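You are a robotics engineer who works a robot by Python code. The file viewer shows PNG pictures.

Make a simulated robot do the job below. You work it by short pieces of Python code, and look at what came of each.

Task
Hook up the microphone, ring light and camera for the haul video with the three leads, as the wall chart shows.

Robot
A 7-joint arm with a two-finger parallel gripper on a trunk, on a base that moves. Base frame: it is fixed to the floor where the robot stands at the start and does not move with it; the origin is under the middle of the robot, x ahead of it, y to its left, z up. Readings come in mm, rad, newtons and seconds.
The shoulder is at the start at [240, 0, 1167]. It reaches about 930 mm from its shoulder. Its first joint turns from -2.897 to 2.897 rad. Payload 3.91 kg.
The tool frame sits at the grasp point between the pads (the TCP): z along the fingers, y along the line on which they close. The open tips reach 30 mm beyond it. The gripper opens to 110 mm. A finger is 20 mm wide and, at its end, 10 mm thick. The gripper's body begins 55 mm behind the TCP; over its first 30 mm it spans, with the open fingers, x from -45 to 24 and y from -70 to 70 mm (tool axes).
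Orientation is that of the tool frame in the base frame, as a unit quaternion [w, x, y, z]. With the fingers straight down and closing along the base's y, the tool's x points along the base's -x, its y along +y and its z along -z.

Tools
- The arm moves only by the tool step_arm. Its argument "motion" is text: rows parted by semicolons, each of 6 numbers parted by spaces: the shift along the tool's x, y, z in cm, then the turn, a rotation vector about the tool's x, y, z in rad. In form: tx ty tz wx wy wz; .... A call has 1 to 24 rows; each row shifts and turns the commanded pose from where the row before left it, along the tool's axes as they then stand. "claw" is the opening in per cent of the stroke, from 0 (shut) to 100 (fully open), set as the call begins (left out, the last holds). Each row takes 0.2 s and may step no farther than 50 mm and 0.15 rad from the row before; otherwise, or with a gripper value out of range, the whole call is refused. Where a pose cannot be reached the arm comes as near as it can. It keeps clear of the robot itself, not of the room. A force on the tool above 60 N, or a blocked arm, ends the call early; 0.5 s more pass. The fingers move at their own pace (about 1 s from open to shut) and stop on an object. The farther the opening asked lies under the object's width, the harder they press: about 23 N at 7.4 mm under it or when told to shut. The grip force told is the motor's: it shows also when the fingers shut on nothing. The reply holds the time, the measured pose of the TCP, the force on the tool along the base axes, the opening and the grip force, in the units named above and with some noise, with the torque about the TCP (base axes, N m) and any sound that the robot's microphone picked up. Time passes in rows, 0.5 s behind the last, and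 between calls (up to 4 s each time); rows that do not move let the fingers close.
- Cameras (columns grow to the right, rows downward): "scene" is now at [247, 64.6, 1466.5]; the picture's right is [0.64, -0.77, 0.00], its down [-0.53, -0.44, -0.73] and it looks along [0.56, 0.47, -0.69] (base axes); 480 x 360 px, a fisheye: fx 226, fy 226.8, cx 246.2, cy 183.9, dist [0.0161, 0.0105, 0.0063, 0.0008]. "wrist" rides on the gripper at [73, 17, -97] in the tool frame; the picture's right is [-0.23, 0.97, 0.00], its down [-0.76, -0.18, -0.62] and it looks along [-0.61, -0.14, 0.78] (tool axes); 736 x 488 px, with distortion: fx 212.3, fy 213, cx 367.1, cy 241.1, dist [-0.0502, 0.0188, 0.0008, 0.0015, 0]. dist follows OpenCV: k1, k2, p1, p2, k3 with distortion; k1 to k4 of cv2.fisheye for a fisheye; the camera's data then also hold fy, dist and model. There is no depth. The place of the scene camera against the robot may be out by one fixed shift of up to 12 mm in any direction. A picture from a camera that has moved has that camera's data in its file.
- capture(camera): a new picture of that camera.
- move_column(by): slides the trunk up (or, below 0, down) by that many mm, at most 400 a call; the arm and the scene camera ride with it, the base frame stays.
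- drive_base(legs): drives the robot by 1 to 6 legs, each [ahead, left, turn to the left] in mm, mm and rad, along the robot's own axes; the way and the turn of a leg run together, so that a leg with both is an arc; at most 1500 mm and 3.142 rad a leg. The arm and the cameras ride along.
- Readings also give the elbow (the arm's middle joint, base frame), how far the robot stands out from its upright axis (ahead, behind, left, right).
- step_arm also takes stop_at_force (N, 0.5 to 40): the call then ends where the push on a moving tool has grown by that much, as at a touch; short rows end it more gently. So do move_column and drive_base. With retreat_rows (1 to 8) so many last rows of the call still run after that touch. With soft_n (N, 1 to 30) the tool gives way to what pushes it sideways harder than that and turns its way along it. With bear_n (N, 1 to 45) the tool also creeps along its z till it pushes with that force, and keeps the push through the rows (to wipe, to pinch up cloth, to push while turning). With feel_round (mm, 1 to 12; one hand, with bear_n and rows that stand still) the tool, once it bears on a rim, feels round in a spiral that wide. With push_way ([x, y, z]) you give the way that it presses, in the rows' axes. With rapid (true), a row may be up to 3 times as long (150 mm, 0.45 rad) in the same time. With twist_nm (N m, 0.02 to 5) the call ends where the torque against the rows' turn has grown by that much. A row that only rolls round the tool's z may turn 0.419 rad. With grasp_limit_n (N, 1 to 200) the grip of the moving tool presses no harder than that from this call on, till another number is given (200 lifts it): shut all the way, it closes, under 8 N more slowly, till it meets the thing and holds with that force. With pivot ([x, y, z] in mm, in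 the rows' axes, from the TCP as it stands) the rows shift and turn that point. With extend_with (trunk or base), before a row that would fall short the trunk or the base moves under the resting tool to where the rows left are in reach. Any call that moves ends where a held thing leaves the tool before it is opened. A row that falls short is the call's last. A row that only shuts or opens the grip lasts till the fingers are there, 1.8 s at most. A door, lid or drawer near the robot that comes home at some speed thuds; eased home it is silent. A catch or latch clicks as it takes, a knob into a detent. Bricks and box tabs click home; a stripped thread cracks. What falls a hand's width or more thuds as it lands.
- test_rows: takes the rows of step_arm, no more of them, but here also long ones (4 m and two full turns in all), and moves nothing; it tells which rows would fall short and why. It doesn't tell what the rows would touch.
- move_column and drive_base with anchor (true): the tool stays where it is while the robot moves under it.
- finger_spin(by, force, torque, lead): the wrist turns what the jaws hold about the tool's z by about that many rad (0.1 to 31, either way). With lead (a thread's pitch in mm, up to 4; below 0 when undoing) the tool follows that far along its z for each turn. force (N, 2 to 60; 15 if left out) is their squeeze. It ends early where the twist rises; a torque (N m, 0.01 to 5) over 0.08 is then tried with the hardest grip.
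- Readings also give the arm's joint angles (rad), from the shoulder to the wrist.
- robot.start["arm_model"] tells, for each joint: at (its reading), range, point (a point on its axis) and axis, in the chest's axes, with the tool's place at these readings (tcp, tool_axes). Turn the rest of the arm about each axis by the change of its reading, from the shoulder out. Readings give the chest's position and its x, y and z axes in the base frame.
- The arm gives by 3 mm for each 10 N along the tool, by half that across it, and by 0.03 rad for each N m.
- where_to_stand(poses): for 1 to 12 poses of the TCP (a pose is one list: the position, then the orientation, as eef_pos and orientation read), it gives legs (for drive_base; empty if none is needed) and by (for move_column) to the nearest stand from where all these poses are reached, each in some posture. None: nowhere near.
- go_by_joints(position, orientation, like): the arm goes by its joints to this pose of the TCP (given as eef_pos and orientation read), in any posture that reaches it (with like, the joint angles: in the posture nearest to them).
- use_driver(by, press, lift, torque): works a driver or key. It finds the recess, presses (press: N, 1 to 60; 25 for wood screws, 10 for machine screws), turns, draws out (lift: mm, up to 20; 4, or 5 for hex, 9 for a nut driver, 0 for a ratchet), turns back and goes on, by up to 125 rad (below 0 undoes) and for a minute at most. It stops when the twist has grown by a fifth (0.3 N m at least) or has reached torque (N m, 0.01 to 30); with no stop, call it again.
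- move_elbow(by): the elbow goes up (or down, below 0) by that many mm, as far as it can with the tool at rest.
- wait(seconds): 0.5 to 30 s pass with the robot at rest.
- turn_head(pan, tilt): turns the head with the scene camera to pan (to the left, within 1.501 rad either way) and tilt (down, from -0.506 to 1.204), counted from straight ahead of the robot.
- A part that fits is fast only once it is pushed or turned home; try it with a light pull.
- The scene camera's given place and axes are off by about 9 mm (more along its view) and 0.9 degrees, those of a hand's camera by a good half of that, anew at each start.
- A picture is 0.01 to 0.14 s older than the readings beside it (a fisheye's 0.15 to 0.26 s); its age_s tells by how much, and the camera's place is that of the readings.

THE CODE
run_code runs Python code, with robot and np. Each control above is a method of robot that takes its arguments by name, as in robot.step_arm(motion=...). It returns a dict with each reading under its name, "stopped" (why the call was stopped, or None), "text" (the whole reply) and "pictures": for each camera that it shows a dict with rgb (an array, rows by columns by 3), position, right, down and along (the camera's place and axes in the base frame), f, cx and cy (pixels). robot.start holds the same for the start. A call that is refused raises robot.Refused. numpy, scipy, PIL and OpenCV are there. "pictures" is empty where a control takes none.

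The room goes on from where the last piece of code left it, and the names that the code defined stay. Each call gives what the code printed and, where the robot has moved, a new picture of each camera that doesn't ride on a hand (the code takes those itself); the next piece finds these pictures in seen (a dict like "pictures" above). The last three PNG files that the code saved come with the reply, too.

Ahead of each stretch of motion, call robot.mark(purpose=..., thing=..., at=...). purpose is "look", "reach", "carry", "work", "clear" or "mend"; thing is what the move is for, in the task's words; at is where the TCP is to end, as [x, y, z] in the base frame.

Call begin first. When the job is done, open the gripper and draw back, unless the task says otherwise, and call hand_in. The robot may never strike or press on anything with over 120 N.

Request:
begin()

```text
The code runs in /workdir/runs/start0.
time_s: 0.0
eef_pos: [341.4, 402.5, 1175.9]
orientation: [-0.001, 0.001, 1.0, 0.0]
wrist_force: [-0.2, -0.2, 1.5]
wrist_torque: [0.01, -0.01, 0.0]
finger_gap: 110.0
gripper_force: 0.1
joint angles: [-0.37, 1.698, -1.08, 1.93, -1.258, 1.974, -0.744]
elbow: [562.3, 156.1, 1230.5]
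trunk travel left (down, up): [-682.0, 0.0]
robot x, y, heading: [-1.1, 0.7, 0.001]
stands out: [629.0, 340.0, 474.0, 340.0]
chest position: [139.0, -0.3, 1167.0]
chest axes: [[1.0, 0.0, 0.0], [0.0, 1.0, 0.0], [0.0, 0.0, 1.0]]
head pan, tilt: [0.698, 0.759]
at 0 s; pictures: scene
```

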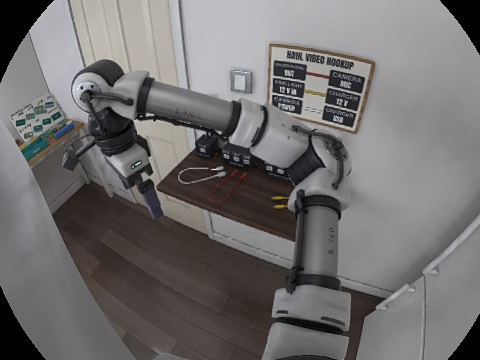

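```python
import cv2, json
from PIL import Image
print({k:(v if k not in('pictures',) else list(v)) for k,v in robot.start.items()})
def save(p,name,s=1,crop=None):
    im=p['rgb'] if isinstance(p,dict) else p
    if crop: im=im[crop[1]:crop[3],crop[0]:crop[2]]
    if s!=1: im=cv2.resize(im,None,fx=s,fy=s,interpolation=cv2.INTER_CUBIC)
    Image.fromarray(im).save(name)
r=robot.capture(camera='scene'); ps=r['pictures']['scene']
print({k:v for k,v in ps.items() if k!='rgb'})
save(ps,'s.png',3)
r=robot.capture(camera='wrist'); pw=r['pictures']['wrist']
print({k:v for k,v in pw.items() if k!='rgb'})
save(pw,'w.png',2)
save(ps,'s2.png',6,(150,30,390,250))
```

```text
{'stopped': None, 'text': 'time_s: 0.0\neef_pos: [341.4, 402.5, 1175.9]\norientation: [-0.001, 0.001, 1.0, 0.0]\nwrist_force: [-0.2, -0.2, 1.5]\nwrist_torque: [0.01, -0.01, 0.0]\nfinger_gap: 110.0\ngripper_force: 0.1\njoint angles: [-0.37, 1.698, -1.08, 1.93, -1.258, 1.974, -0.744]\nelbow: [562.3, 156.1, 1230.5]\ntrunk travel left (down, up): [-682.0, 0.0]\nrobot x, y, heading: [-1.1, 0.7, 0.001]\nstands out: [629.0, 340.0, 474.0, 340.0]\nchest position: [139.0, -0.3, 1167.0]\nchest axes: [[1.0, 0.0, 0.0], [0.0, 1.0, 0.0], [0.0, 0.0, 1.0]]\nhead pan, tilt: [0.698, 0.759]', 'time_s': 0.0, 'eef_pos': [341.4, 402.5, 1175.9], 'orientation': [-0.001, 0.001, 1.0, 0.0], 'wrist_force': [-0.2, -0.2, 1.5], 'wrist_torque': [0.01, -0.01, 0.0], 'finger_gap': 110.0, 'gripper_force': 0.1, 'joint angles': [-0.37, 1.698, -1.08, 1.93, -1.258, 1.974, -0.744], 'elbow': [562.3, 156.1, 1230.5], 'trunk travel left (down, up)': [-682.0, 0.0], 'robot x, y, heading': [-1.1, 0.7, 0.001], 'stands out': [629.0, 340.0, 474.0, 340.0], 'chest position': [139.0, -0.3, 1167.0], 'chest axes': [[1.0, 0.0, 0.0], [0.0, 1.0, 0.0], [0.0, 0.0, 1.0]],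 'head pan, tilt': [0.698, 0.759], 'pictures': ['scene', 'wrist'], 'arm_model': {'at': [-0.37053, 1.69838, -1.07984, 1.93016, -1.25786, 1.97467, -0.74281], 'range': [[-2.86234, 2.86234], [-1.15192, 2.16421], [-2.56563, 2.56563], [0.03491, 2.56563], [-2.86234, 2.86234], [-2.00713, 2.00713], [-3.00197, 3.00197]], 'point': [[100.0, 0.0, 100.0], [100.0, 0.0, 0.0], [199.8, 38.8, 13.7], [419.6, 157.6, 62.3], [367.5, 251.1, 117.6], [201.9, 403.6, 213.8], [201.9, 403.6, 143.8]], 'axis': [[0.0, 0.0, -1.0], [0.3622, -0.9321, 0.0], [0.9245, 0.3592, 0.1272], [0.0662, -0.4801, 0.8747], [-0.6765, 0.6228, 0.393], [-0.6774, -0.7356, -0.0004], [0.0003, 0.0003, -1.0]], 'slides': [False, False, False, False, False, False, False], 'tcp': [202.0, 403.6, 8.8], 'tool_axes': [[-1.0, 0.0014, -0.0003], [0.0014, 1.0, 0.0003], [0.0003, 0.0003, -1.0]]}}
{'position': array([ 247. ,   64.6, 1466.5]), 'right': array([ 0.6421, -0.7666,  0.    ]), 'down': array([-0.5277, -0.442 , -0.7254]), 'along': array([ 0.5561,  0.4658, -0.6883]), 'f': 226.0, 'cx': 246.2, 'cy': 183.9, 'fy': 226.8, 'dist': array([0.0161, 0.0105, 0.0063, 0.0008]), 'model': 'fisheye', 'age_s': 0.233}
{'position': array([ 268.1,  420.1, 1275.3]), 'right': array([ 2.280e-01,  9.737e-01, -5.000e-04]), 'down': array([ 0.7608, -0.1777,  0.6242]), 'along': array([ 0.6076, -0.1427, -0.7812]), 'f': 212.3, 'cx': 367.1, 'cy': 241.1, 'fy': 213.0, 'dist': array([-0.0502,  0.0188,  0.0008,  0.0015,  0.    ]), 'model': 'radial', 'age_s': 0.025}
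at 0 s; pictures: s.png, w.png, s2.png
```

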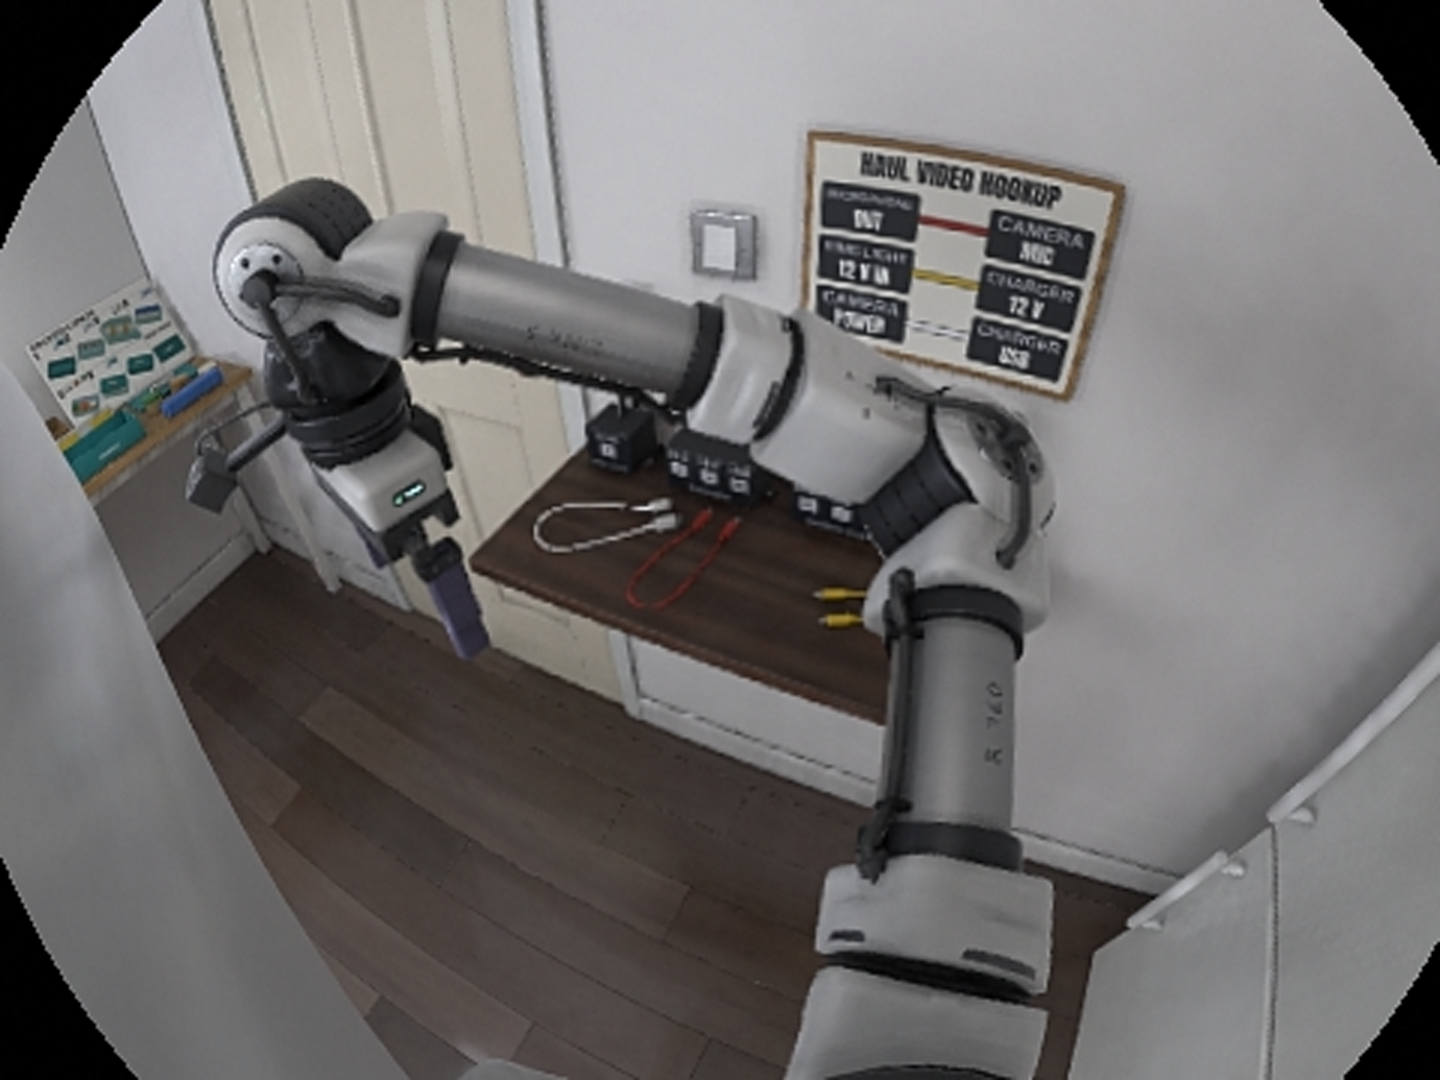

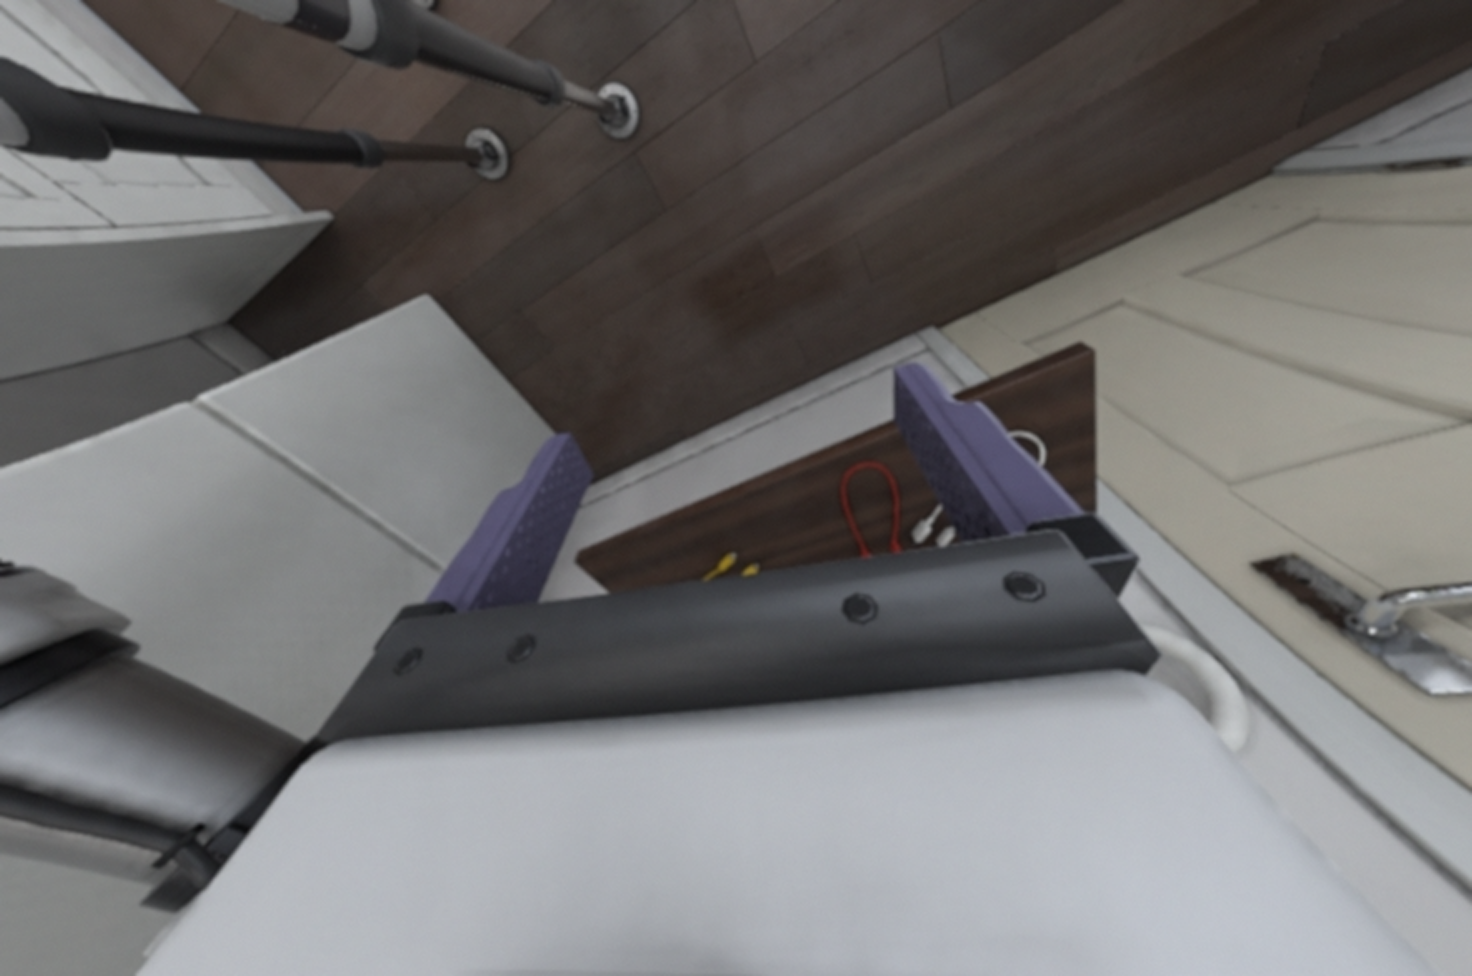

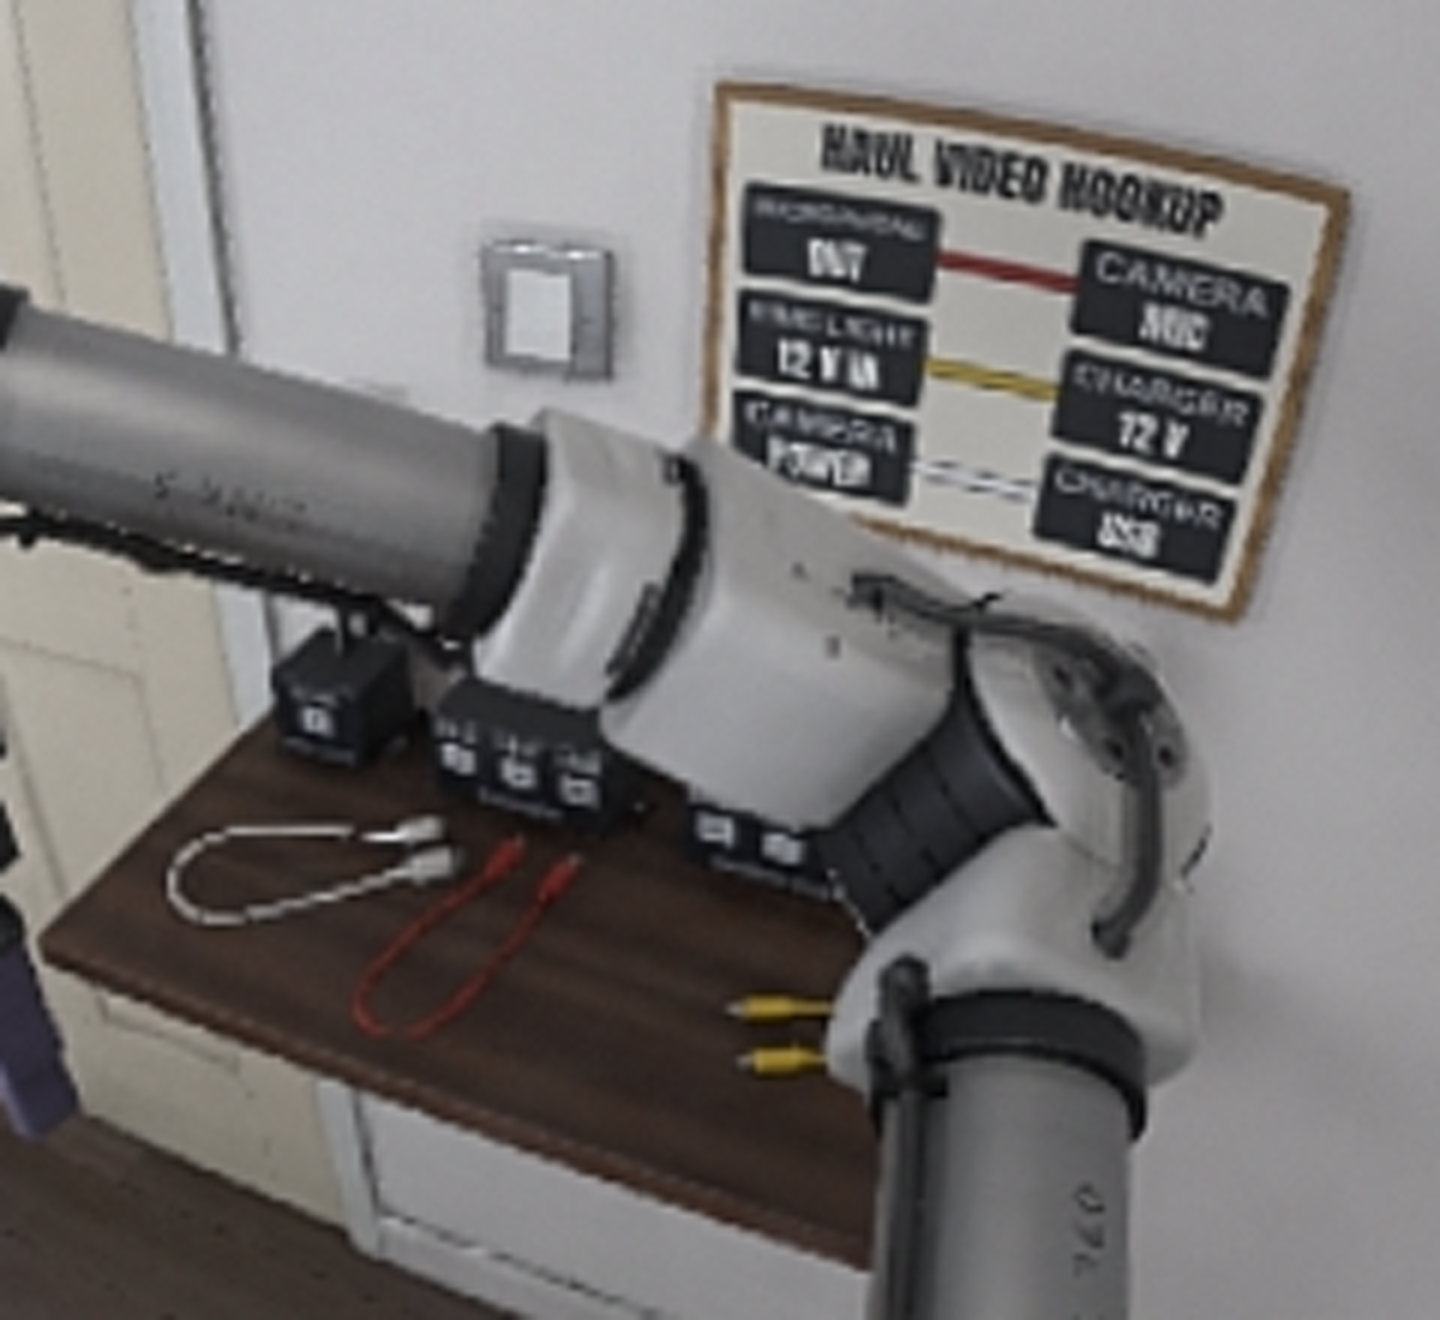

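```python
from scipy.spatial.transform import Rotation as Rot
from scipy.optimize import least_squares
np.set_printoptions(precision=2,suppress=True,linewidth=160)
def Kmat(p): return np.array([[p['f'],0,p['cx']],[0,p.get('fy',p['f']),p['cy']],[0,0,1.]])
def Rcam(p):
    M=np.array([p['right'],p['down'],p['along']],float).T
    U,S,Vt=np.linalg.svd(M); return U@Vt
def ray(p,uv):
    uv=np.array(uv,float).reshape(-1,1,2)
    if p['model']=='fisheye':
        n=cv2.fisheye.undistortPoints(uv,Kmat(p),np.array(p['dist'],float)).reshape(-1,2)
    else:
        n=cv2.undistortPointsIter(uv,Kmat(p),np.array(p['dist'],float),None,None,(cv2.TERM_CRITERIA_COUNT|cv2.TERM_CRITERIA_EPS,100,1e-9)).reshape(-1,2)
    d=np.c_[n,np.ones(len(n))]@Rcam(p).T
    d/=np.linalg.norm(d,axis=1)[:,None]
    return d[0] if len(d)==1 else d
def proj(p,X):
    X=np.array(X,float); one=X.ndim==1
    c=(X.reshape(-1,3)-p['position'])@Rcam(p)
    if p['model']=='fisheye':
        r=np.hypot(c[:,0],c[:,1])+1e-12; th=np.arctan2(r,c[:,2]); k=p['dist']
        td=th*(1+k[0]*th**2+k[1]*th**4+k[2]*th**6+k[3]*th**8)
        x=c[:,0]/r*td; y=c[:,1]/r*td
    else:
        x=c[:,0]/c[:,2]; y=c[:,1]/c[:,2]; k1,k2,p1,p2,k3=p['dist']; r2=x*x+y*y
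        g=1+k1*r2+k2*r2**2+k3*r2**3
        x,y=x*g+2*p1*x*y+p2*(r2+2*x*x), y*g+p1*(r2+2*y*y)+2*p2*x*y
        bad=(c[:,2]<1e-6)
        x=np.where(bad,-1e3,x)
    uv=np.c_[p['f']*x+p['cx'],p.get('fy',p['f'])*y+p['cy']]
    return uv[0] if one else uv
def onz(p,uv,z):
    d=ray(p,uv); 
    if d.ndim==1: return p['position']+d*(z-p['position'][2])/d[2]
    return p['position']+d*((z-p['position'][2])/d[:,2])[:,None]
def tri(obs):
    A=np.zeros((3,3));b=np.zeros(3)
    for p,uv in obs:
        d=ray(p,uv);M=np.eye(3)-np.outer(d,d);A+=M;b+=M@p['position']
    X=np.linalg.solve(A,b)
    return X,[np.round(proj(p,X)-np.array(uv),1) for p,uv in obs]
def up(u,v,s,x0=0,y0=0): return ((u+.5)/s-.5+x0,(v+.5)/s-.5+y0)
print('FL corner',tri([(ps,up(42,935,6,150,30)),(pw,up(1093,350,2))]))
print('red loop',tri([(ps,up(390,1035,6,150,30)),(pw,up(868,464,2))]))
print('yellow tip',tri([(ps,up(745,1060,6,150,30)),(pw,up(735,555,2))]))
print('white',tri([(ps,up(430,865,6,150,30)),(pw,up(922,532,2))]))
print('door floor',tri([(ps,up(635,715,3)),(pw,up(930,328,2))]))
for nm,uv in dict(a=(635,715),b=(880,805),c=(1170,895),d=(1095,950),e=(410,610)).items(): print(nm,onz(ps,up(*uv,3),0))
for nm,uv in dict(a=(930,328),b=(595,482),c=(428,296),d=(330,215),e=(232,322),f=(618,110),g=(488,152)).items(): print(nm,onz(pw,up(*uv,2),0))
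```

```text
FL corner (array([483.41, 712.12, 894.66]), [array([ 0.1, -0.5]), array([-0.6, -0.9])])
red loop (array([596.51, 506.92, 857.33]), [array([ 0.3, -1.2]), array([-0.9, -1.6])])
yellow tip (array([698.94, 318.74, 878.81]), [array([ 0.1, -0.4]), array([-0.2, -0.5])])
white (array([691.21, 562.57, 896.78]), [array([ 0. , -0.5]), array([-0.5, -0.7])])
door floor (array([829.52, 912.92, -58.56]), [array([ 0.4, -1.1]), array([-0.6, -1.4])])
a [797.83 875.78   0.  ]
b [984.37 250.61   0.  ]
c [1185.62 -484.23    0.  ]
d [ 960.86 -363.81    0.  ]
e [ 576.51 1676.65    0.  ]
a [814.35 895.08   0.  ]
b [1133.58 -337.95    0.  ]
c [ 379.97 -525.77    0.  ]
d [ 143.56 -644.7     0.  ]
e [  303.54 -1160.19     0.  ]
f [130.   173.96   0.  ]
g [ 126.68 -163.35   -0.  ]
at 0 s; pictures: none, as the robot has not moved
```

```python
Z=882
FL=onz(ps,up(42,935,6,150,30),Z); FE=onz(ps,up(865,1235,6,150,30),Z); BL=onz(ps,up(280,715,6,150,30),Z)
print(FL,FE,BL, np.arctan2(*(FL-FE)[[1,0]])-np.pi/2)
wFL=onz(pw,up(1093,350,2),Z); wFR=onz(pw,up(579,560,2),Z); print(wFL,wFR,np.arctan2(*(wFL-wFR)[[1,0]])-np.pi/2)
h=0.277
U=np.array([np.cos(h),np.sin(h),0]);V=np.array([-np.sin(h),np.cos(h),0])
def uvz(X): return np.array([X@U,X@V,X[2]])
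for nm,X in dict(FL=FL,FE=FE,BL=BL,wFL=wFL,wFR=wFR).items(): print(nm,uvz(X))
for nm,uv in dict(ringL=(278,745),ringR=(358,772),chL=(440,797),chR=(600,838),camL=(690,860),camR=(835,900),w1=(420,830),w2=(430,866),r1=(503,862),r2=(558,880),y1=(770,1008),y2=(780,1058),wloop=(170,880),rloop=(390,1035)).items():
    print(nm,uvz(onz(ps,up(*uv,6,150,30),Z)))
for nm,uv in dict(c=(428,296),b=(595,482),d=(330,215)).items(): print(nm,uvz(onz(pw,up(*uv,2),0)))
print(uvz(onz(ps,up(1095,950,3),0)))
# averaged, rectified view of the chart and shelf
def avg(cam,n=6):
    ims=[]
    for i in range(n):
        p=robot.capture(camera=cam)['pictures'][cam]; ims.append(p['rgb'].astype(np.float32))
    p=dict(p); p['rgb']=np.clip(np.mean(ims,0)+.5,0,255).astype(np.uint8); return p
def ortho(p,O,ex,ey,w,hh,res):
    xs=(np.arange(int(w/res))+.5)*res; ys=(np.arange(int(hh/res))+.5)*res
    gx,gy=np.meshgrid(xs,ys)
    P=np.array(O)[None]+gx.reshape(-1,1)*ex+gy.reshape(-1,1)*ey
    uv=proj(p,P).astype(np.float32).reshape(gx.shape+(2,))
    return cv2.remap(p['rgb'],uv[...,0],uv[...,1],cv2.INTER_CUBIC)
ps=avg('scene',8)
save(ortho(ps,U*1016+V*700+[0,0,1400],-V,np.array([0,0,-1.]),1000,600,0.7),'chart.png')
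save(ortho(ps,U*1050+V*650+[0,0,Z],-V,-U,1000,450,0.7),'top.png')
```

```text
[486.68 724.33 882.  ] [636.42 198.   882.  ] [751.25 787.9  882.  ] 0.2771616588088708
[492.76 723.49 882.  ] [658.78 104.17 882.  ] 0.2619050776826295
FL [666.22 563.62 882.  ]
FE [666.3   16.41 882.  ]
BL [938.09 552.42 882.  ]
wFL [671.83 561.16 882.  ]
wFR [662.16 -79.96 882.  ]
ringL [904.27 531.4  882.  ]
ringR [899.11 457.45 882.  ]
chL [897.05 388.59 882.  ]
chR [901.39 268.37 882.  ]
camL [905.07 205.02 882.  ]
camR [907.11 105.1  882.  ]
w1 [859.57 383.75 882.  ]
w2 [829.57 359.43 882.  ]
r1 [852.72 317.04 882.  ]
r2 [851.29 276.39 882.  ]
y1 [799.33 114.14 882.  ]
y2 [764.39  96.35 882.  ]
wloop [746.32 514.57 882.  ]
rloop [688.7  309.19 882.  ]
c [ 221.71 -609.64    0.  ]
b [ 997.95 -635.07    0.  ]
d [ -38.22 -659.38    0.  ]
[ 824.74 -612.71    0.  ]
at 0 s; pictures: chart.png, top.png
```

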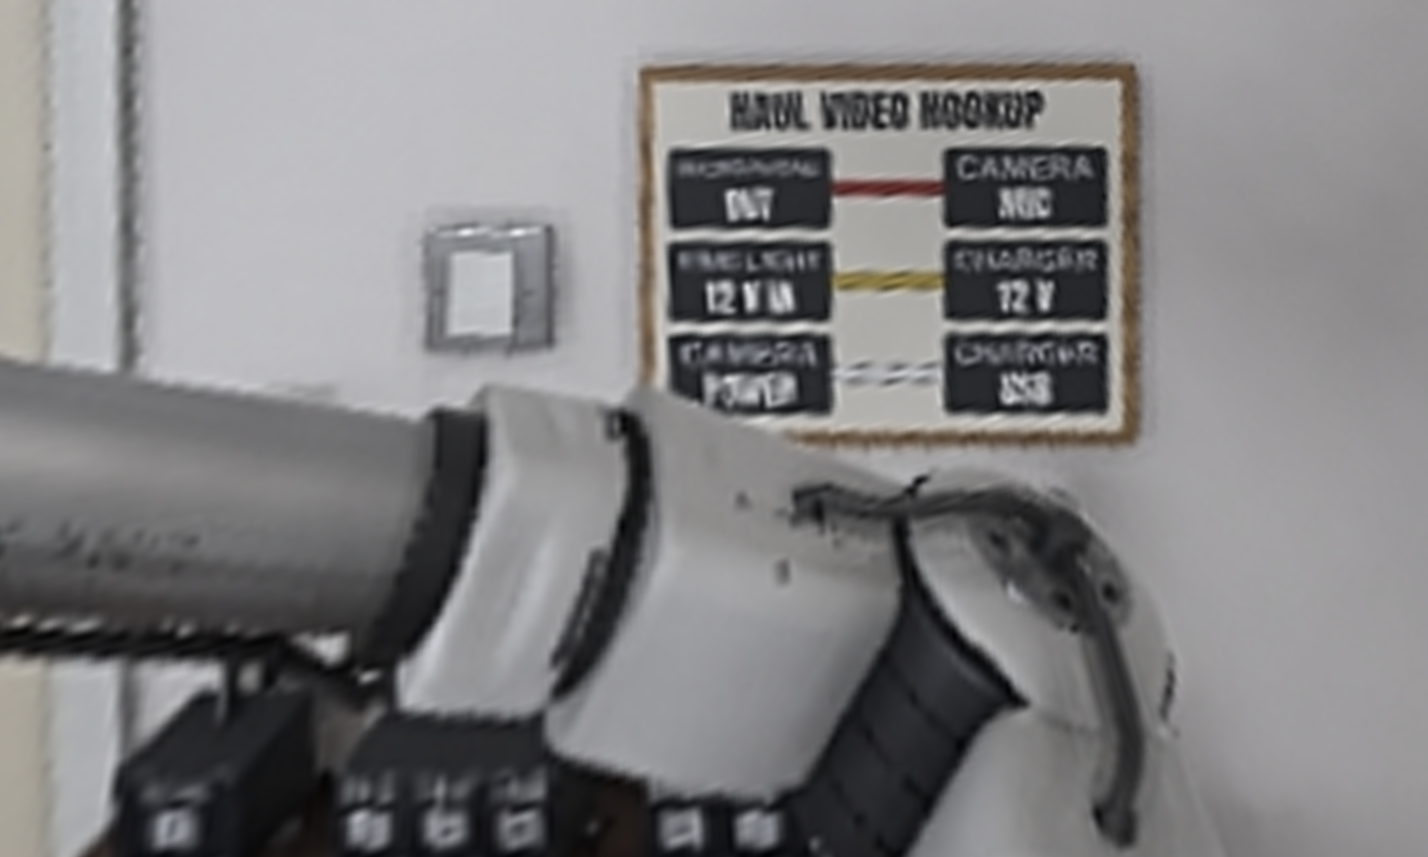

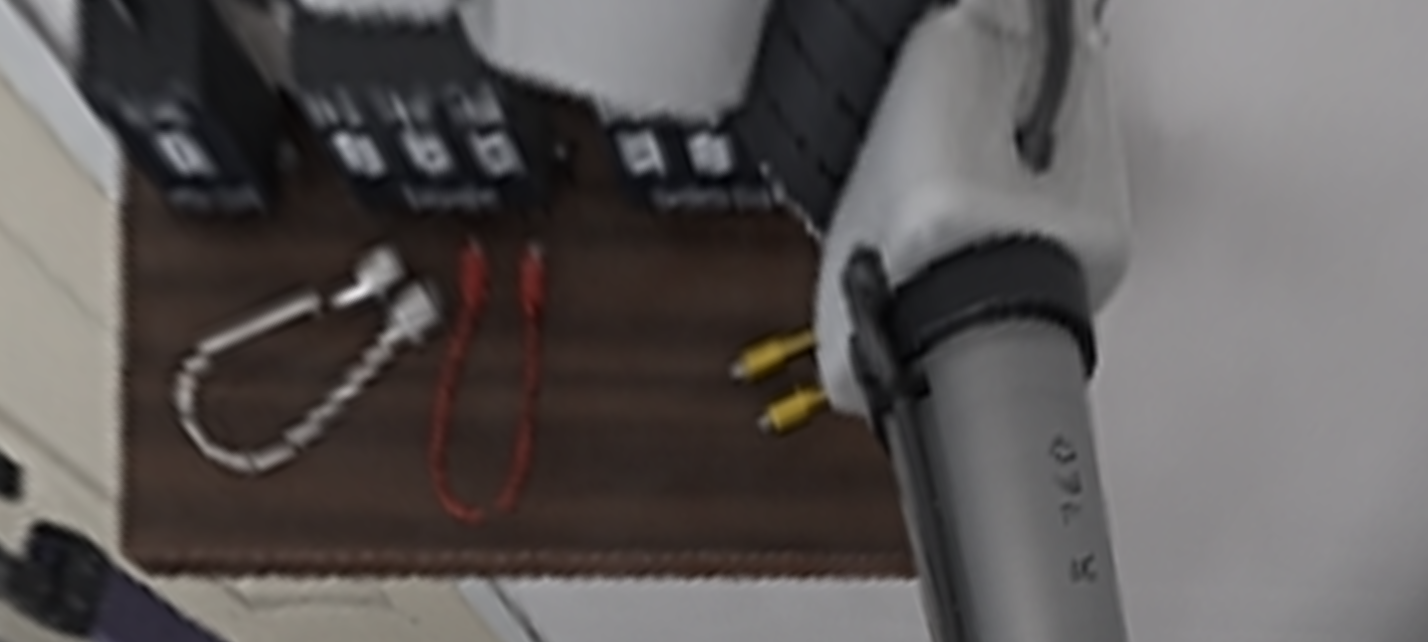

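```python
def brief(r):
    print('t',r['time_s'],'stopped',r['stopped'],'pos',r['eef_pos'],'uvz',uvz(np.array(r['eef_pos'])),'q',r['orientation'],'F',r['wrist_force'],'T',r['wrist_torque'],'gap',r['finger_gap'],'grip',r['gripper_force'])
ps0,pw0=ps,pw
tgt=U*70+V*240; th=0.275
s_,c_=np.sin(th)/th,(1-np.cos(th))/th
al=np.linalg.solve([[s_,-c_],[c_,s_]],tgt[:2]); print(al)
Rz=Rot.from_euler('z',th).as_matrix()
robot.mark(purpose='reach',thing='red lead',at=list(map(float,tgt+Rz@np.array([341.4,402.5,1175.9]))))
r=robot.drive_base(legs=[[float(al[0]),float(al[1]),th]]); print(r['text'])
r=robot.turn_head(pan=0.0,tilt=0.76); print(r['text'])
ps1=avg('scene',8); pw1=avg('wrist',4)
save(ps1,'s.png',3); save(pw1,'w.png',2)
save(ortho(ps1,U*1050+V*650+[0,0,Z],-V,-U,800,450,0.6),'top.png')
```

```text
[ 36.06 248.18]
time_s: 2.8
eef_pos: [221.8, 729.7, 1176.3]
orientation: [0.0, -0.137, 0.991, -0.001]
wrist_force: [-0.4, -0.6, -0.4]
wrist_torque: [-0.05, 0.01, 0.0]
finger_gap: 110.0
gripper_force: 0.1
joint angles: [-0.37, 1.698, -1.08, 1.93, -1.258, 1.974, -0.744]
elbow: [498.0, 552.6, 1228.7]
trunk travel left (down, up): [-682.0, 0.0]
robot x, y, heading: [0.5, 245.5, 0.275]
stands out: [629.0, 340.0, 474.0, 340.0]
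chest position: [137.3, 284.9, 1167.2]
chest axes: [[0.9624, 0.2715, 0.0], [-0.2715, 0.9624, -0.0003], [-0.0001, 0.0003, 1.0]]
head pan, tilt: [0.698, 0.759]
time_s: 4.3
eef_pos: [221.8, 729.7, 1176.4]
orientation: [0.0, -0.137, 0.991, -0.001]
wrist_force: [0.3, -0.4, 0.2]
wrist_torque: [0.0, 0.01, 0.0]
finger_gap: 110.0
gripper_force: 0.1
joint angles: [-0.37, 1.698, -1.08, 1.93, -1.258, 1.974, -0.744]
elbow: [498.0, 552.6, 1228.7]
trunk travel left (down, up): [-682.0, 0.0]
robot x, y, heading: [0.5, 245.8, 0.275]
stands out: [629.0, 340.0, 474.0, 340.0]
chest position: [137.3, 284.9, 1167.2]
chest axes: [[0.9624, 0.2716, 0.0], [-0.2716, 0.9624, 0.0], [0.0, 0.0, 1.0]]
head pan, tilt: [-0.002, 0.759]
at 4 s; pictures: scene, s.png, w.png, top.png
```

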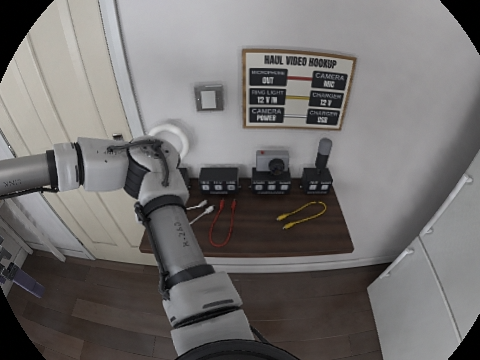

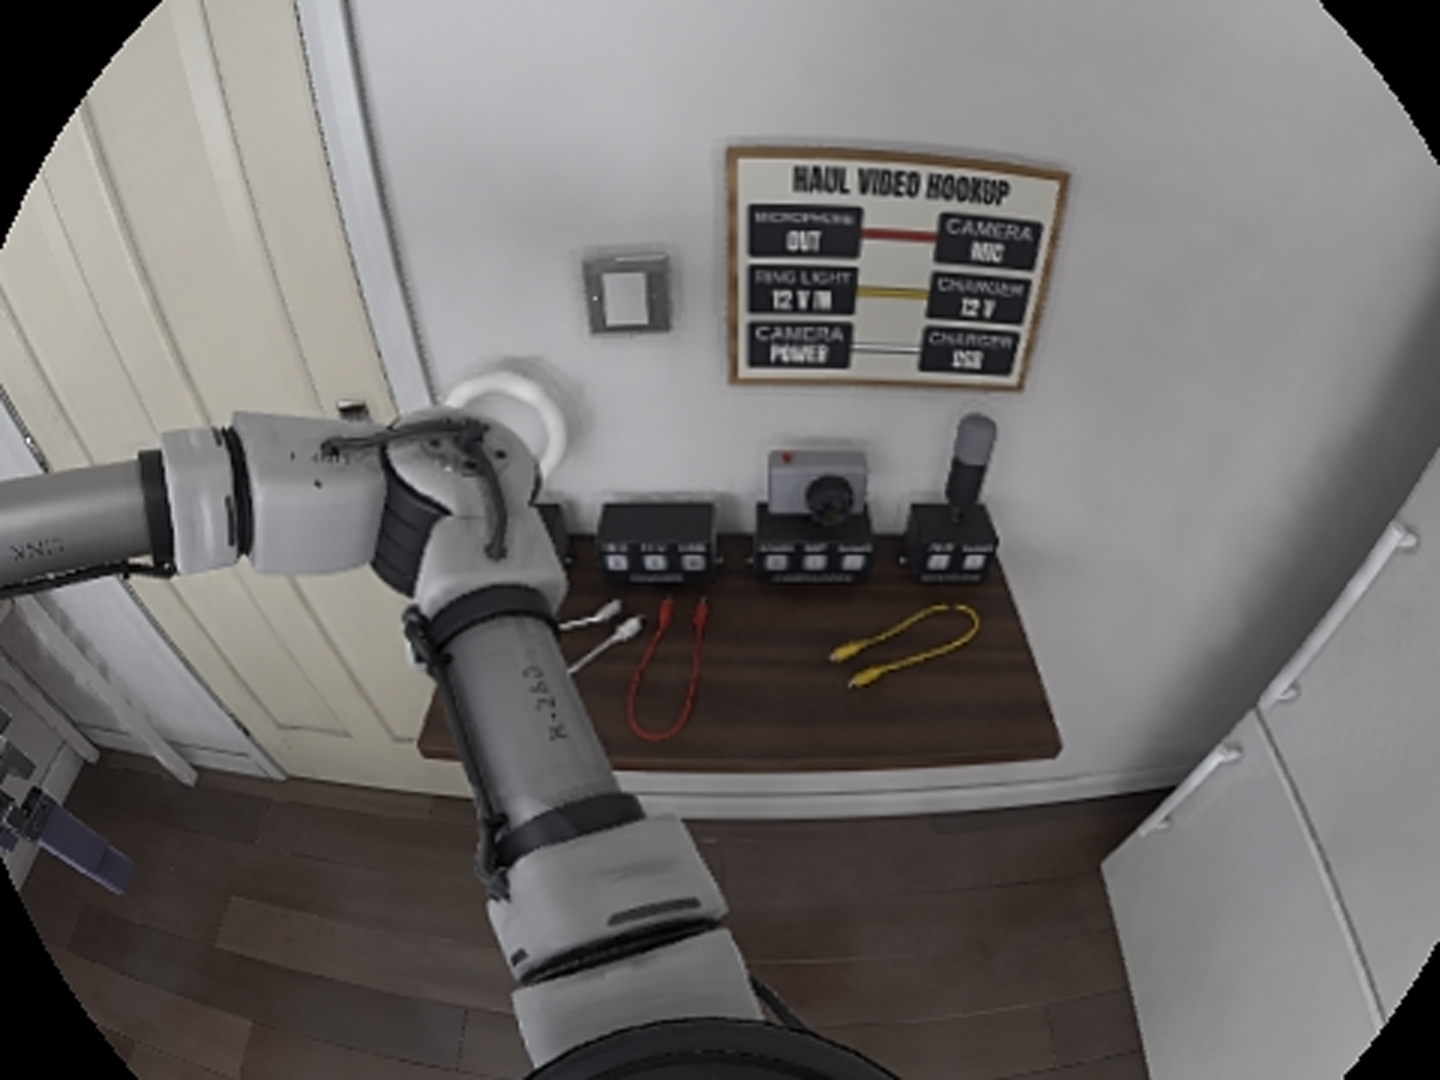

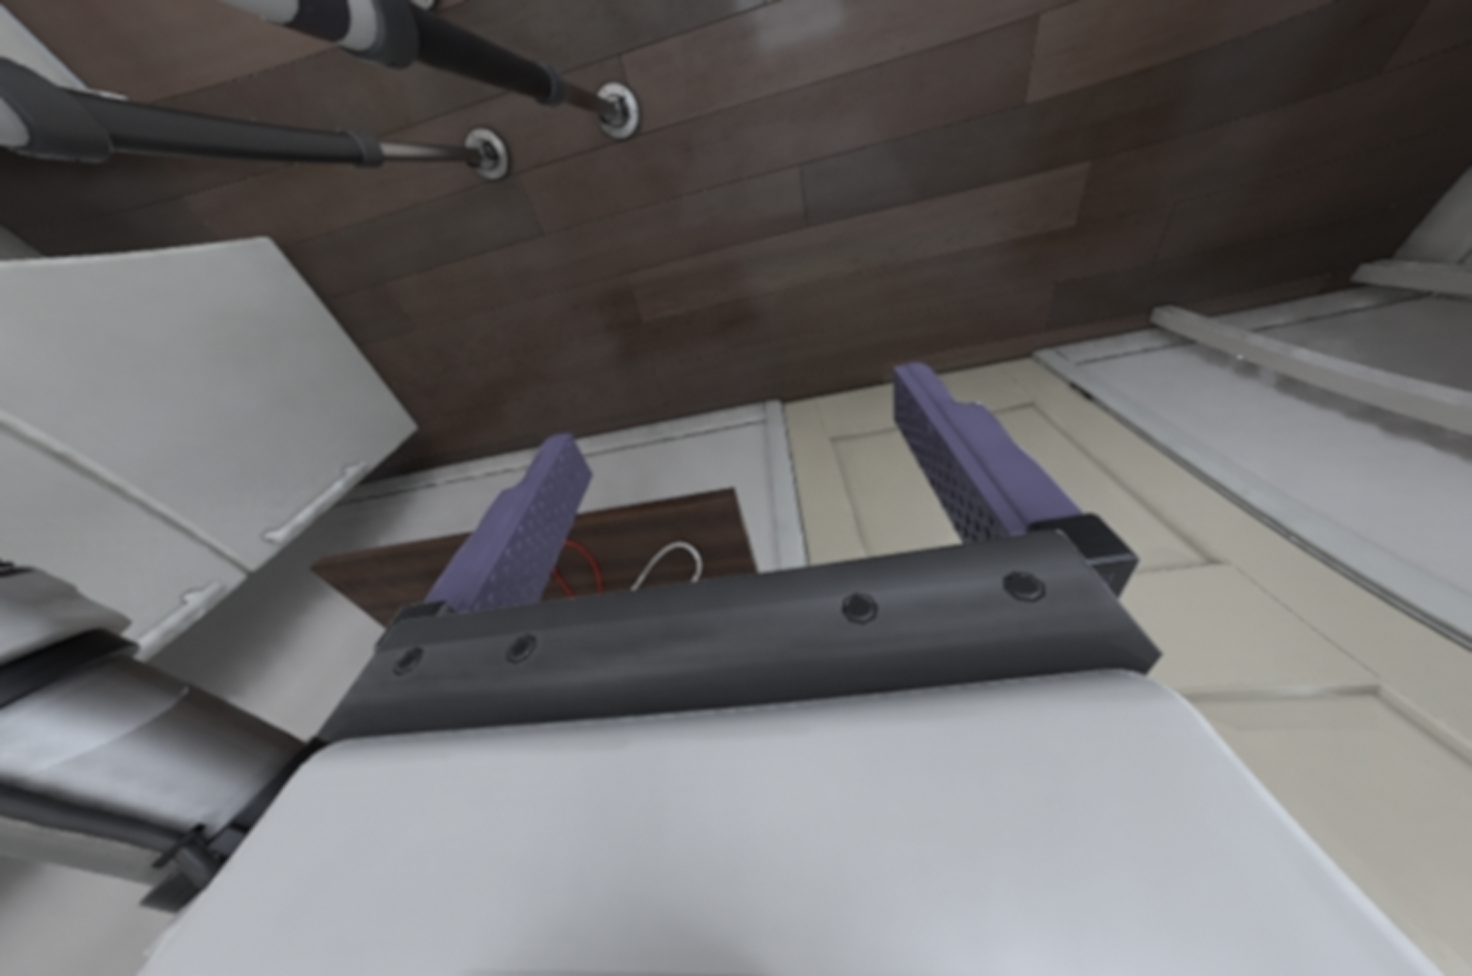

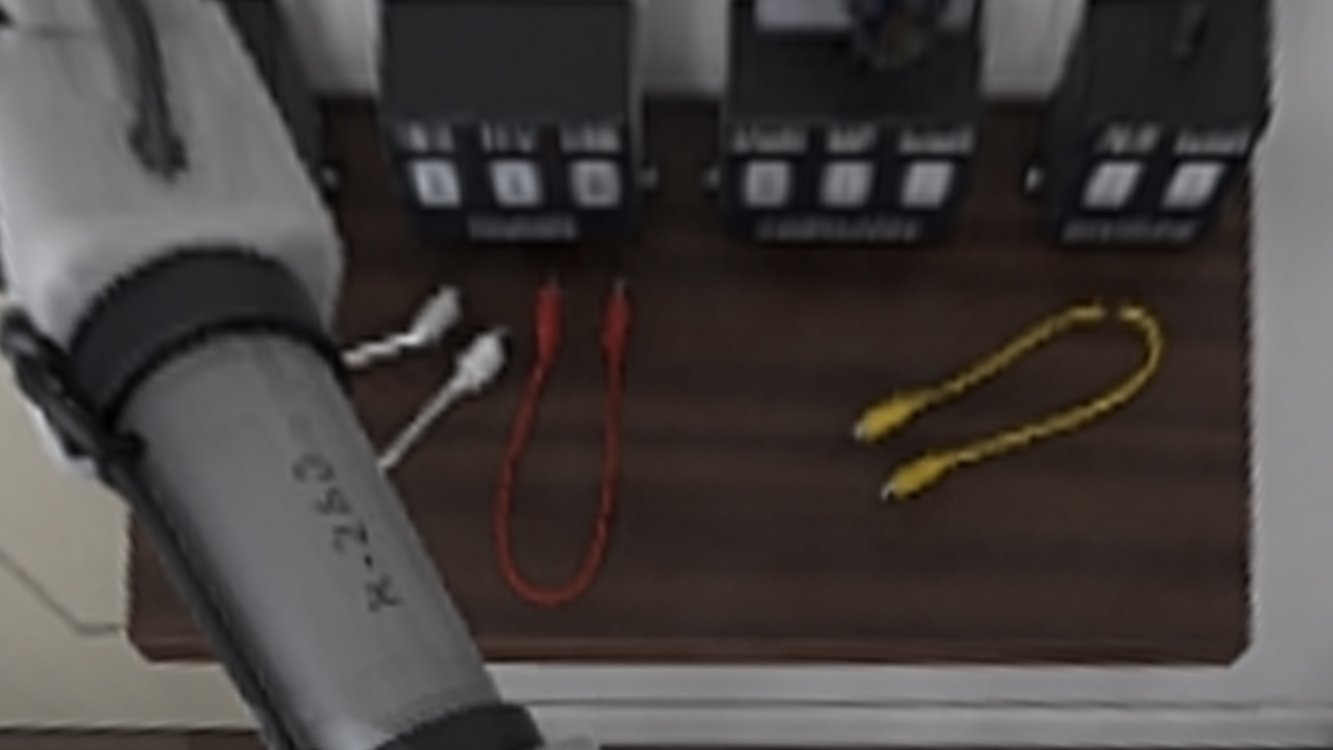

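```python
c0=lambda u,v: up(u,v,6,150,30)
c1=lambda u,v: up(u,v,3)
for nm,a,b in [('ch1',(458,760),(616,562)),('ch2',(518,773),(654,562)),('ch3',(578,790),(693,562)),('cam1',(712,828),(776,561)),('cam2',(782,847),(815,561)),
               ('FL',(42,935),(418,742)),('ytip',(745,1060),(853,684)),('r2',(558,880),(701,615)),('chartTL',(716,84),(728,147)),('chartBR',(1236,626),(1023,391))]:
    X,e=tri([(ps0,c0(*a)),(ps1,c1(*b))]); print(nm,uvz(X),e)
def onu(p,uv,u,Uv=None):
    Uv=U if Uv is None else Uv
    d=ray(p,uv); return p['position']+d*(u-p['position']@Uv)/(d@Uv)
for nm,b,u in [('chTop',(654,541),905),('chBot',(654,585),905),('mic1',(938,560),905),('mic2',(974,559),905),('ringTop',(505,372),960),('micTop',(975,413),950),('camTop',(815,452),960),('lens',(829,503),920)]:
    print(nm,uvz(onu(ps1,c1(*b),u)))
am=robot.start['arm_model']
def fk(q):
    R=np.eye(3);t=np.zeros(3);pts=[]
    for i in range(7):
        a=np.array(am['axis'][i]);p=np.array(am['point'][i]);Ri=Rot.from_rotvec(a/np.linalg.norm(a)*(q[i]-am['at'][i])).as_matrix()
        pts.append(R@p+t)
        t=R@(p-Ri@p)+t;R=R@Ri
    return R@np.array(am['tcp'])+t,R@np.array(am['tool_axes']).T,np.array(pts)
print(fk(np.zeros(7)))
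save(ortho(ps1,U*905+V*600+[0,0,1120],-V,np.array([0,0,-1.]),720,260,0.5),'front.png')
```

```text
ch1 [919.   384.19 901.46] [array([ 0.1, -0.2]), array([-0.1,  0.2])]
ch2 [917.94 337.28 903.85] [array([-0.,  0.]), array([ 0. , -0.1])]
ch3 [914.29 290.27 906.85] [array([ 0., -0.]), array([-0.,  0.])]
cam1 [909.73 192.6  911.32] [array([ 0.1, -0.3]), array([-0.1,  0.3])]
cam2 [913.43 145.87 908.2 ] [array([ 0.1, -0.1]), array([-0. ,  0.2])]
FL [682.54 585.17 859.88] [array([ 0.1, -0.1]), array([-0.1,  0.2])]
ytip [756.64 114.93 879.68] [array([-0.,  0.]), array([ 0. , -0.1])]
r2 [859.62 280.13 874.26] [array([ 0. , -0.1]), array([-0. ,  0.1])]
chartTL [ 998.48  245.53 1354.53] [array([ 0. , -0.3]), array([-0. ,  0.3])]
chartBR [ 993.78  -92.62 1100.8 ] [array([ 0.1, -0.3]), array([-0.1,  0.3])]
chTop [905.   332.21 949.36]
chBot [905.   338.55 877.52]
mic1 [905.    -1.81 918.13]
mic2 [905.   -47.63 919.53]
ringTop [ 960.    482.63 1141.49]
micTop [ 950.    -20.62 1095.69]
camTop [ 960.    150.8  1032.71]
lens [920.   135.81 992.08]
(array([ 100.15,   -0.09, -925.05]), array([[-1.,  0.,  0.],
       [ 0.,  1., -0.],
       [-0., -0., -1.]]), array([[ 100.  ,    0.  ,  100.  ],
       [ 100.  ,    0.  ,    0.  ],
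       [  99.96,    0.02, -107.95],
       [ 135.27,   -0.01, -360.02],
       [ 100.05,   -0.05, -475.24],
       [ 100.07,   -0.02, -720.05],
       [ 100.07,   -0.05, -790.05]]))
at 4 s; pictures: front.png
```

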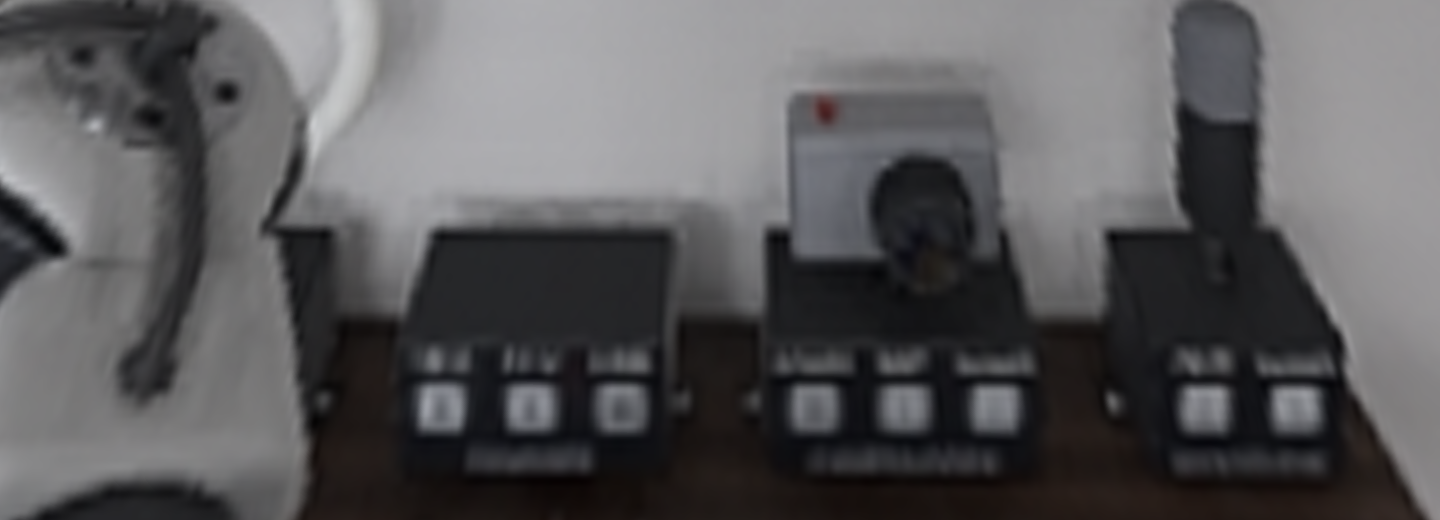

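```python
ZZ=np.array([0,0,1.])
def W(u,v,z): return U*u+V*v+ZZ*z
def Rtool(yaw,tilt,roll=0.):
    a=h+np.radians(yaw); t=np.radians(tilt)
    d=np.array([np.cos(a),np.sin(a),0]); y=np.array([-np.sin(a),np.cos(a),0])
    z=d*np.sin(t)-ZZ*np.cos(t); x=np.cross(y,z)
    return Rot.from_rotvec(d*np.radians(roll)).as_matrix()@np.array([x,y,z]).T
def pose(r):
    q=r['orientation']; return np.array(r['eef_pos'],float),Rot.from_quat([q[1],q[2],q[3],q[0]]).as_matrix()
def rows_from(P0,R0,poses):
    out=[];P,R=P0,R0
    for P1,R1 in poses:
        t=R.T@(P1-P)/10; w=Rot.from_matrix(R.T@R1).as_rotvec()
        out.append(' '.join('%.4f'%x for x in t)+' '+' '.join('%.5f'%x for x in w)); P,R=P1,R1
    return '; '.join(out)
from scipy.interpolate import PchipInterpolator
from scipy.spatial.transform import Slerp
def path(P0,R0,wps,step=35.,astep=0.11,nmin=2,ease=True):
    Ps=[P0]+[w[0] for w in wps]; Rs=[R0]+[w[1] for w in wps]
    L=[max(np.linalg.norm(Ps[i+1]-Ps[i])/step,Rot.from_matrix(Rs[i].T@Rs[i+1]).magnitude()/astep,1e-3) for i in range(len(wps))]
    s=np.r_[0,np.cumsum(L)]
    f=PchipInterpolator(s,np.array(Ps),axis=0); g=Slerp(s,Rot.from_matrix(np.array(Rs)))
    n=int(min(24,max(nmin,np.ceil(s[-1]*(1.25 if ease else 1)))))
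    x=np.arange(1,n+1)/n
    if ease: x=x-0.3*np.sin(2*np.pi*x)/(2*np.pi)
    x=np.clip(x*s[-1],0,s[-1])
    return [(f(t),g(t).as_matrix()) for t in x]
last=r; LOG=[]
def go(wps,step=35.,astep=0.11,nmin=2,ease=True,hold=0,test=False,start=None,**kw):
    global last,CMD
    P0,R0=CMD if start is None else start
    ps_=path(P0,R0,wps,step,astep,nmin,ease); ps_+= [ps_[-1]]*hold
    m=rows_from(P0,R0,ps_)
    if test: return robot.test_rows(motion=m)['text']
    r=robot.step_arm(motion=m,**kw); last=r
    P,R=pose(r)
    CMD=ps_[-1] if r['stopped'] is None else (P,R)
    brief(r); print('  n',len(ps_),'err uvz',uvz(P-ps_[-1][0]),'ang',uvz(Rot.from_matrix(R@ps_[-1][1].T).as_rotvec())*57.3,'q',r['joint angles'],'elbow',uvz(np.array(r['elbow'])))
    extra=[l for l in r['text'].split('\n') if l.split(':')[0] not in ('time_s','eef_pos','orientation','wrist_force','wrist_torque','finger_gap','gripper_force','joint angles','elbow','trunk travel left (down, up)','robot x, y, heading','stands out','chest position','chest axes','head pan, tilt')]
    if extra: print('  >>',extra)
    LOG.append(r); return r
CMD=pose(last)
TILT=22
wps=[(W(640,400,1090),Rtool(0,14)),(W(800,270,1000),Rtool(0,TILT))]
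print(go(wps,test=True))
robot.mark(purpose='reach',thing='red lead, right plug',at=list(map(float,wps[-1][0])))
r=go(wps,claw=60)
WP={}
def shot(name,n=6):
    ims=[];pp=[];RR=[];tp=[];tr=[]
    for i in range(n):
        rr=robot.capture(camera='wrist'); p=rr['pictures']['wrist']; ims.append(p['rgb'].astype(np.float32)); pp.append(p['position']); RR.append(Rcam(p))
    p=dict(p); p['rgb']=np.clip(np.mean(ims,0)+.5,0,255).astype(np.uint8); p['raw']=np.mean(ims,0)
    p['position']=np.mean(pp,0); Rm=Rot.from_matrix(np.array(RR)).mean().as_matrix(); p['right'],p['down'],p['along']=Rm.T
    p['tcp']=pose(last); p['gap']=last['finger_gap']; p['keys']=[k for k in rr]
    WP[name]=p; return p
p=shot('a'); print(p['keys'])
save(p['rgb'][::-1,::-1],'w.png',2)
save(ortho(p,U*912+V*600+[0,0,1000],-V,-ZZ,720,150,0.4),'front.png')
```

```text
every row is in reach
t 8.9 stopped None pos [697.0, 476.6, 1000.2] uvz [ 800.77  267.82 1000.2 ] q [0.188, -0.136, 0.972, 0.029] F [-0.8, -0.3, 0.0] T [0.03, 0.01, 0.02] gap 66.5 grip 0.1
  n 21 err uvz [ 0.77 -2.18  0.2 ] ang [0.3  0.06 0.12] q [0.981, 1.566, -1.513, 2.11, -1.888, 1.456, -2.004] elbow [ 539.37  -42.73 1170.9 ]
  >> ["joints allow a turn about the tool's z of: [5.236, -1.047]"]
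['stopped', 'text', 'taken', 'pictures']
at 9 s; pictures: scene, w.png, front.png
```

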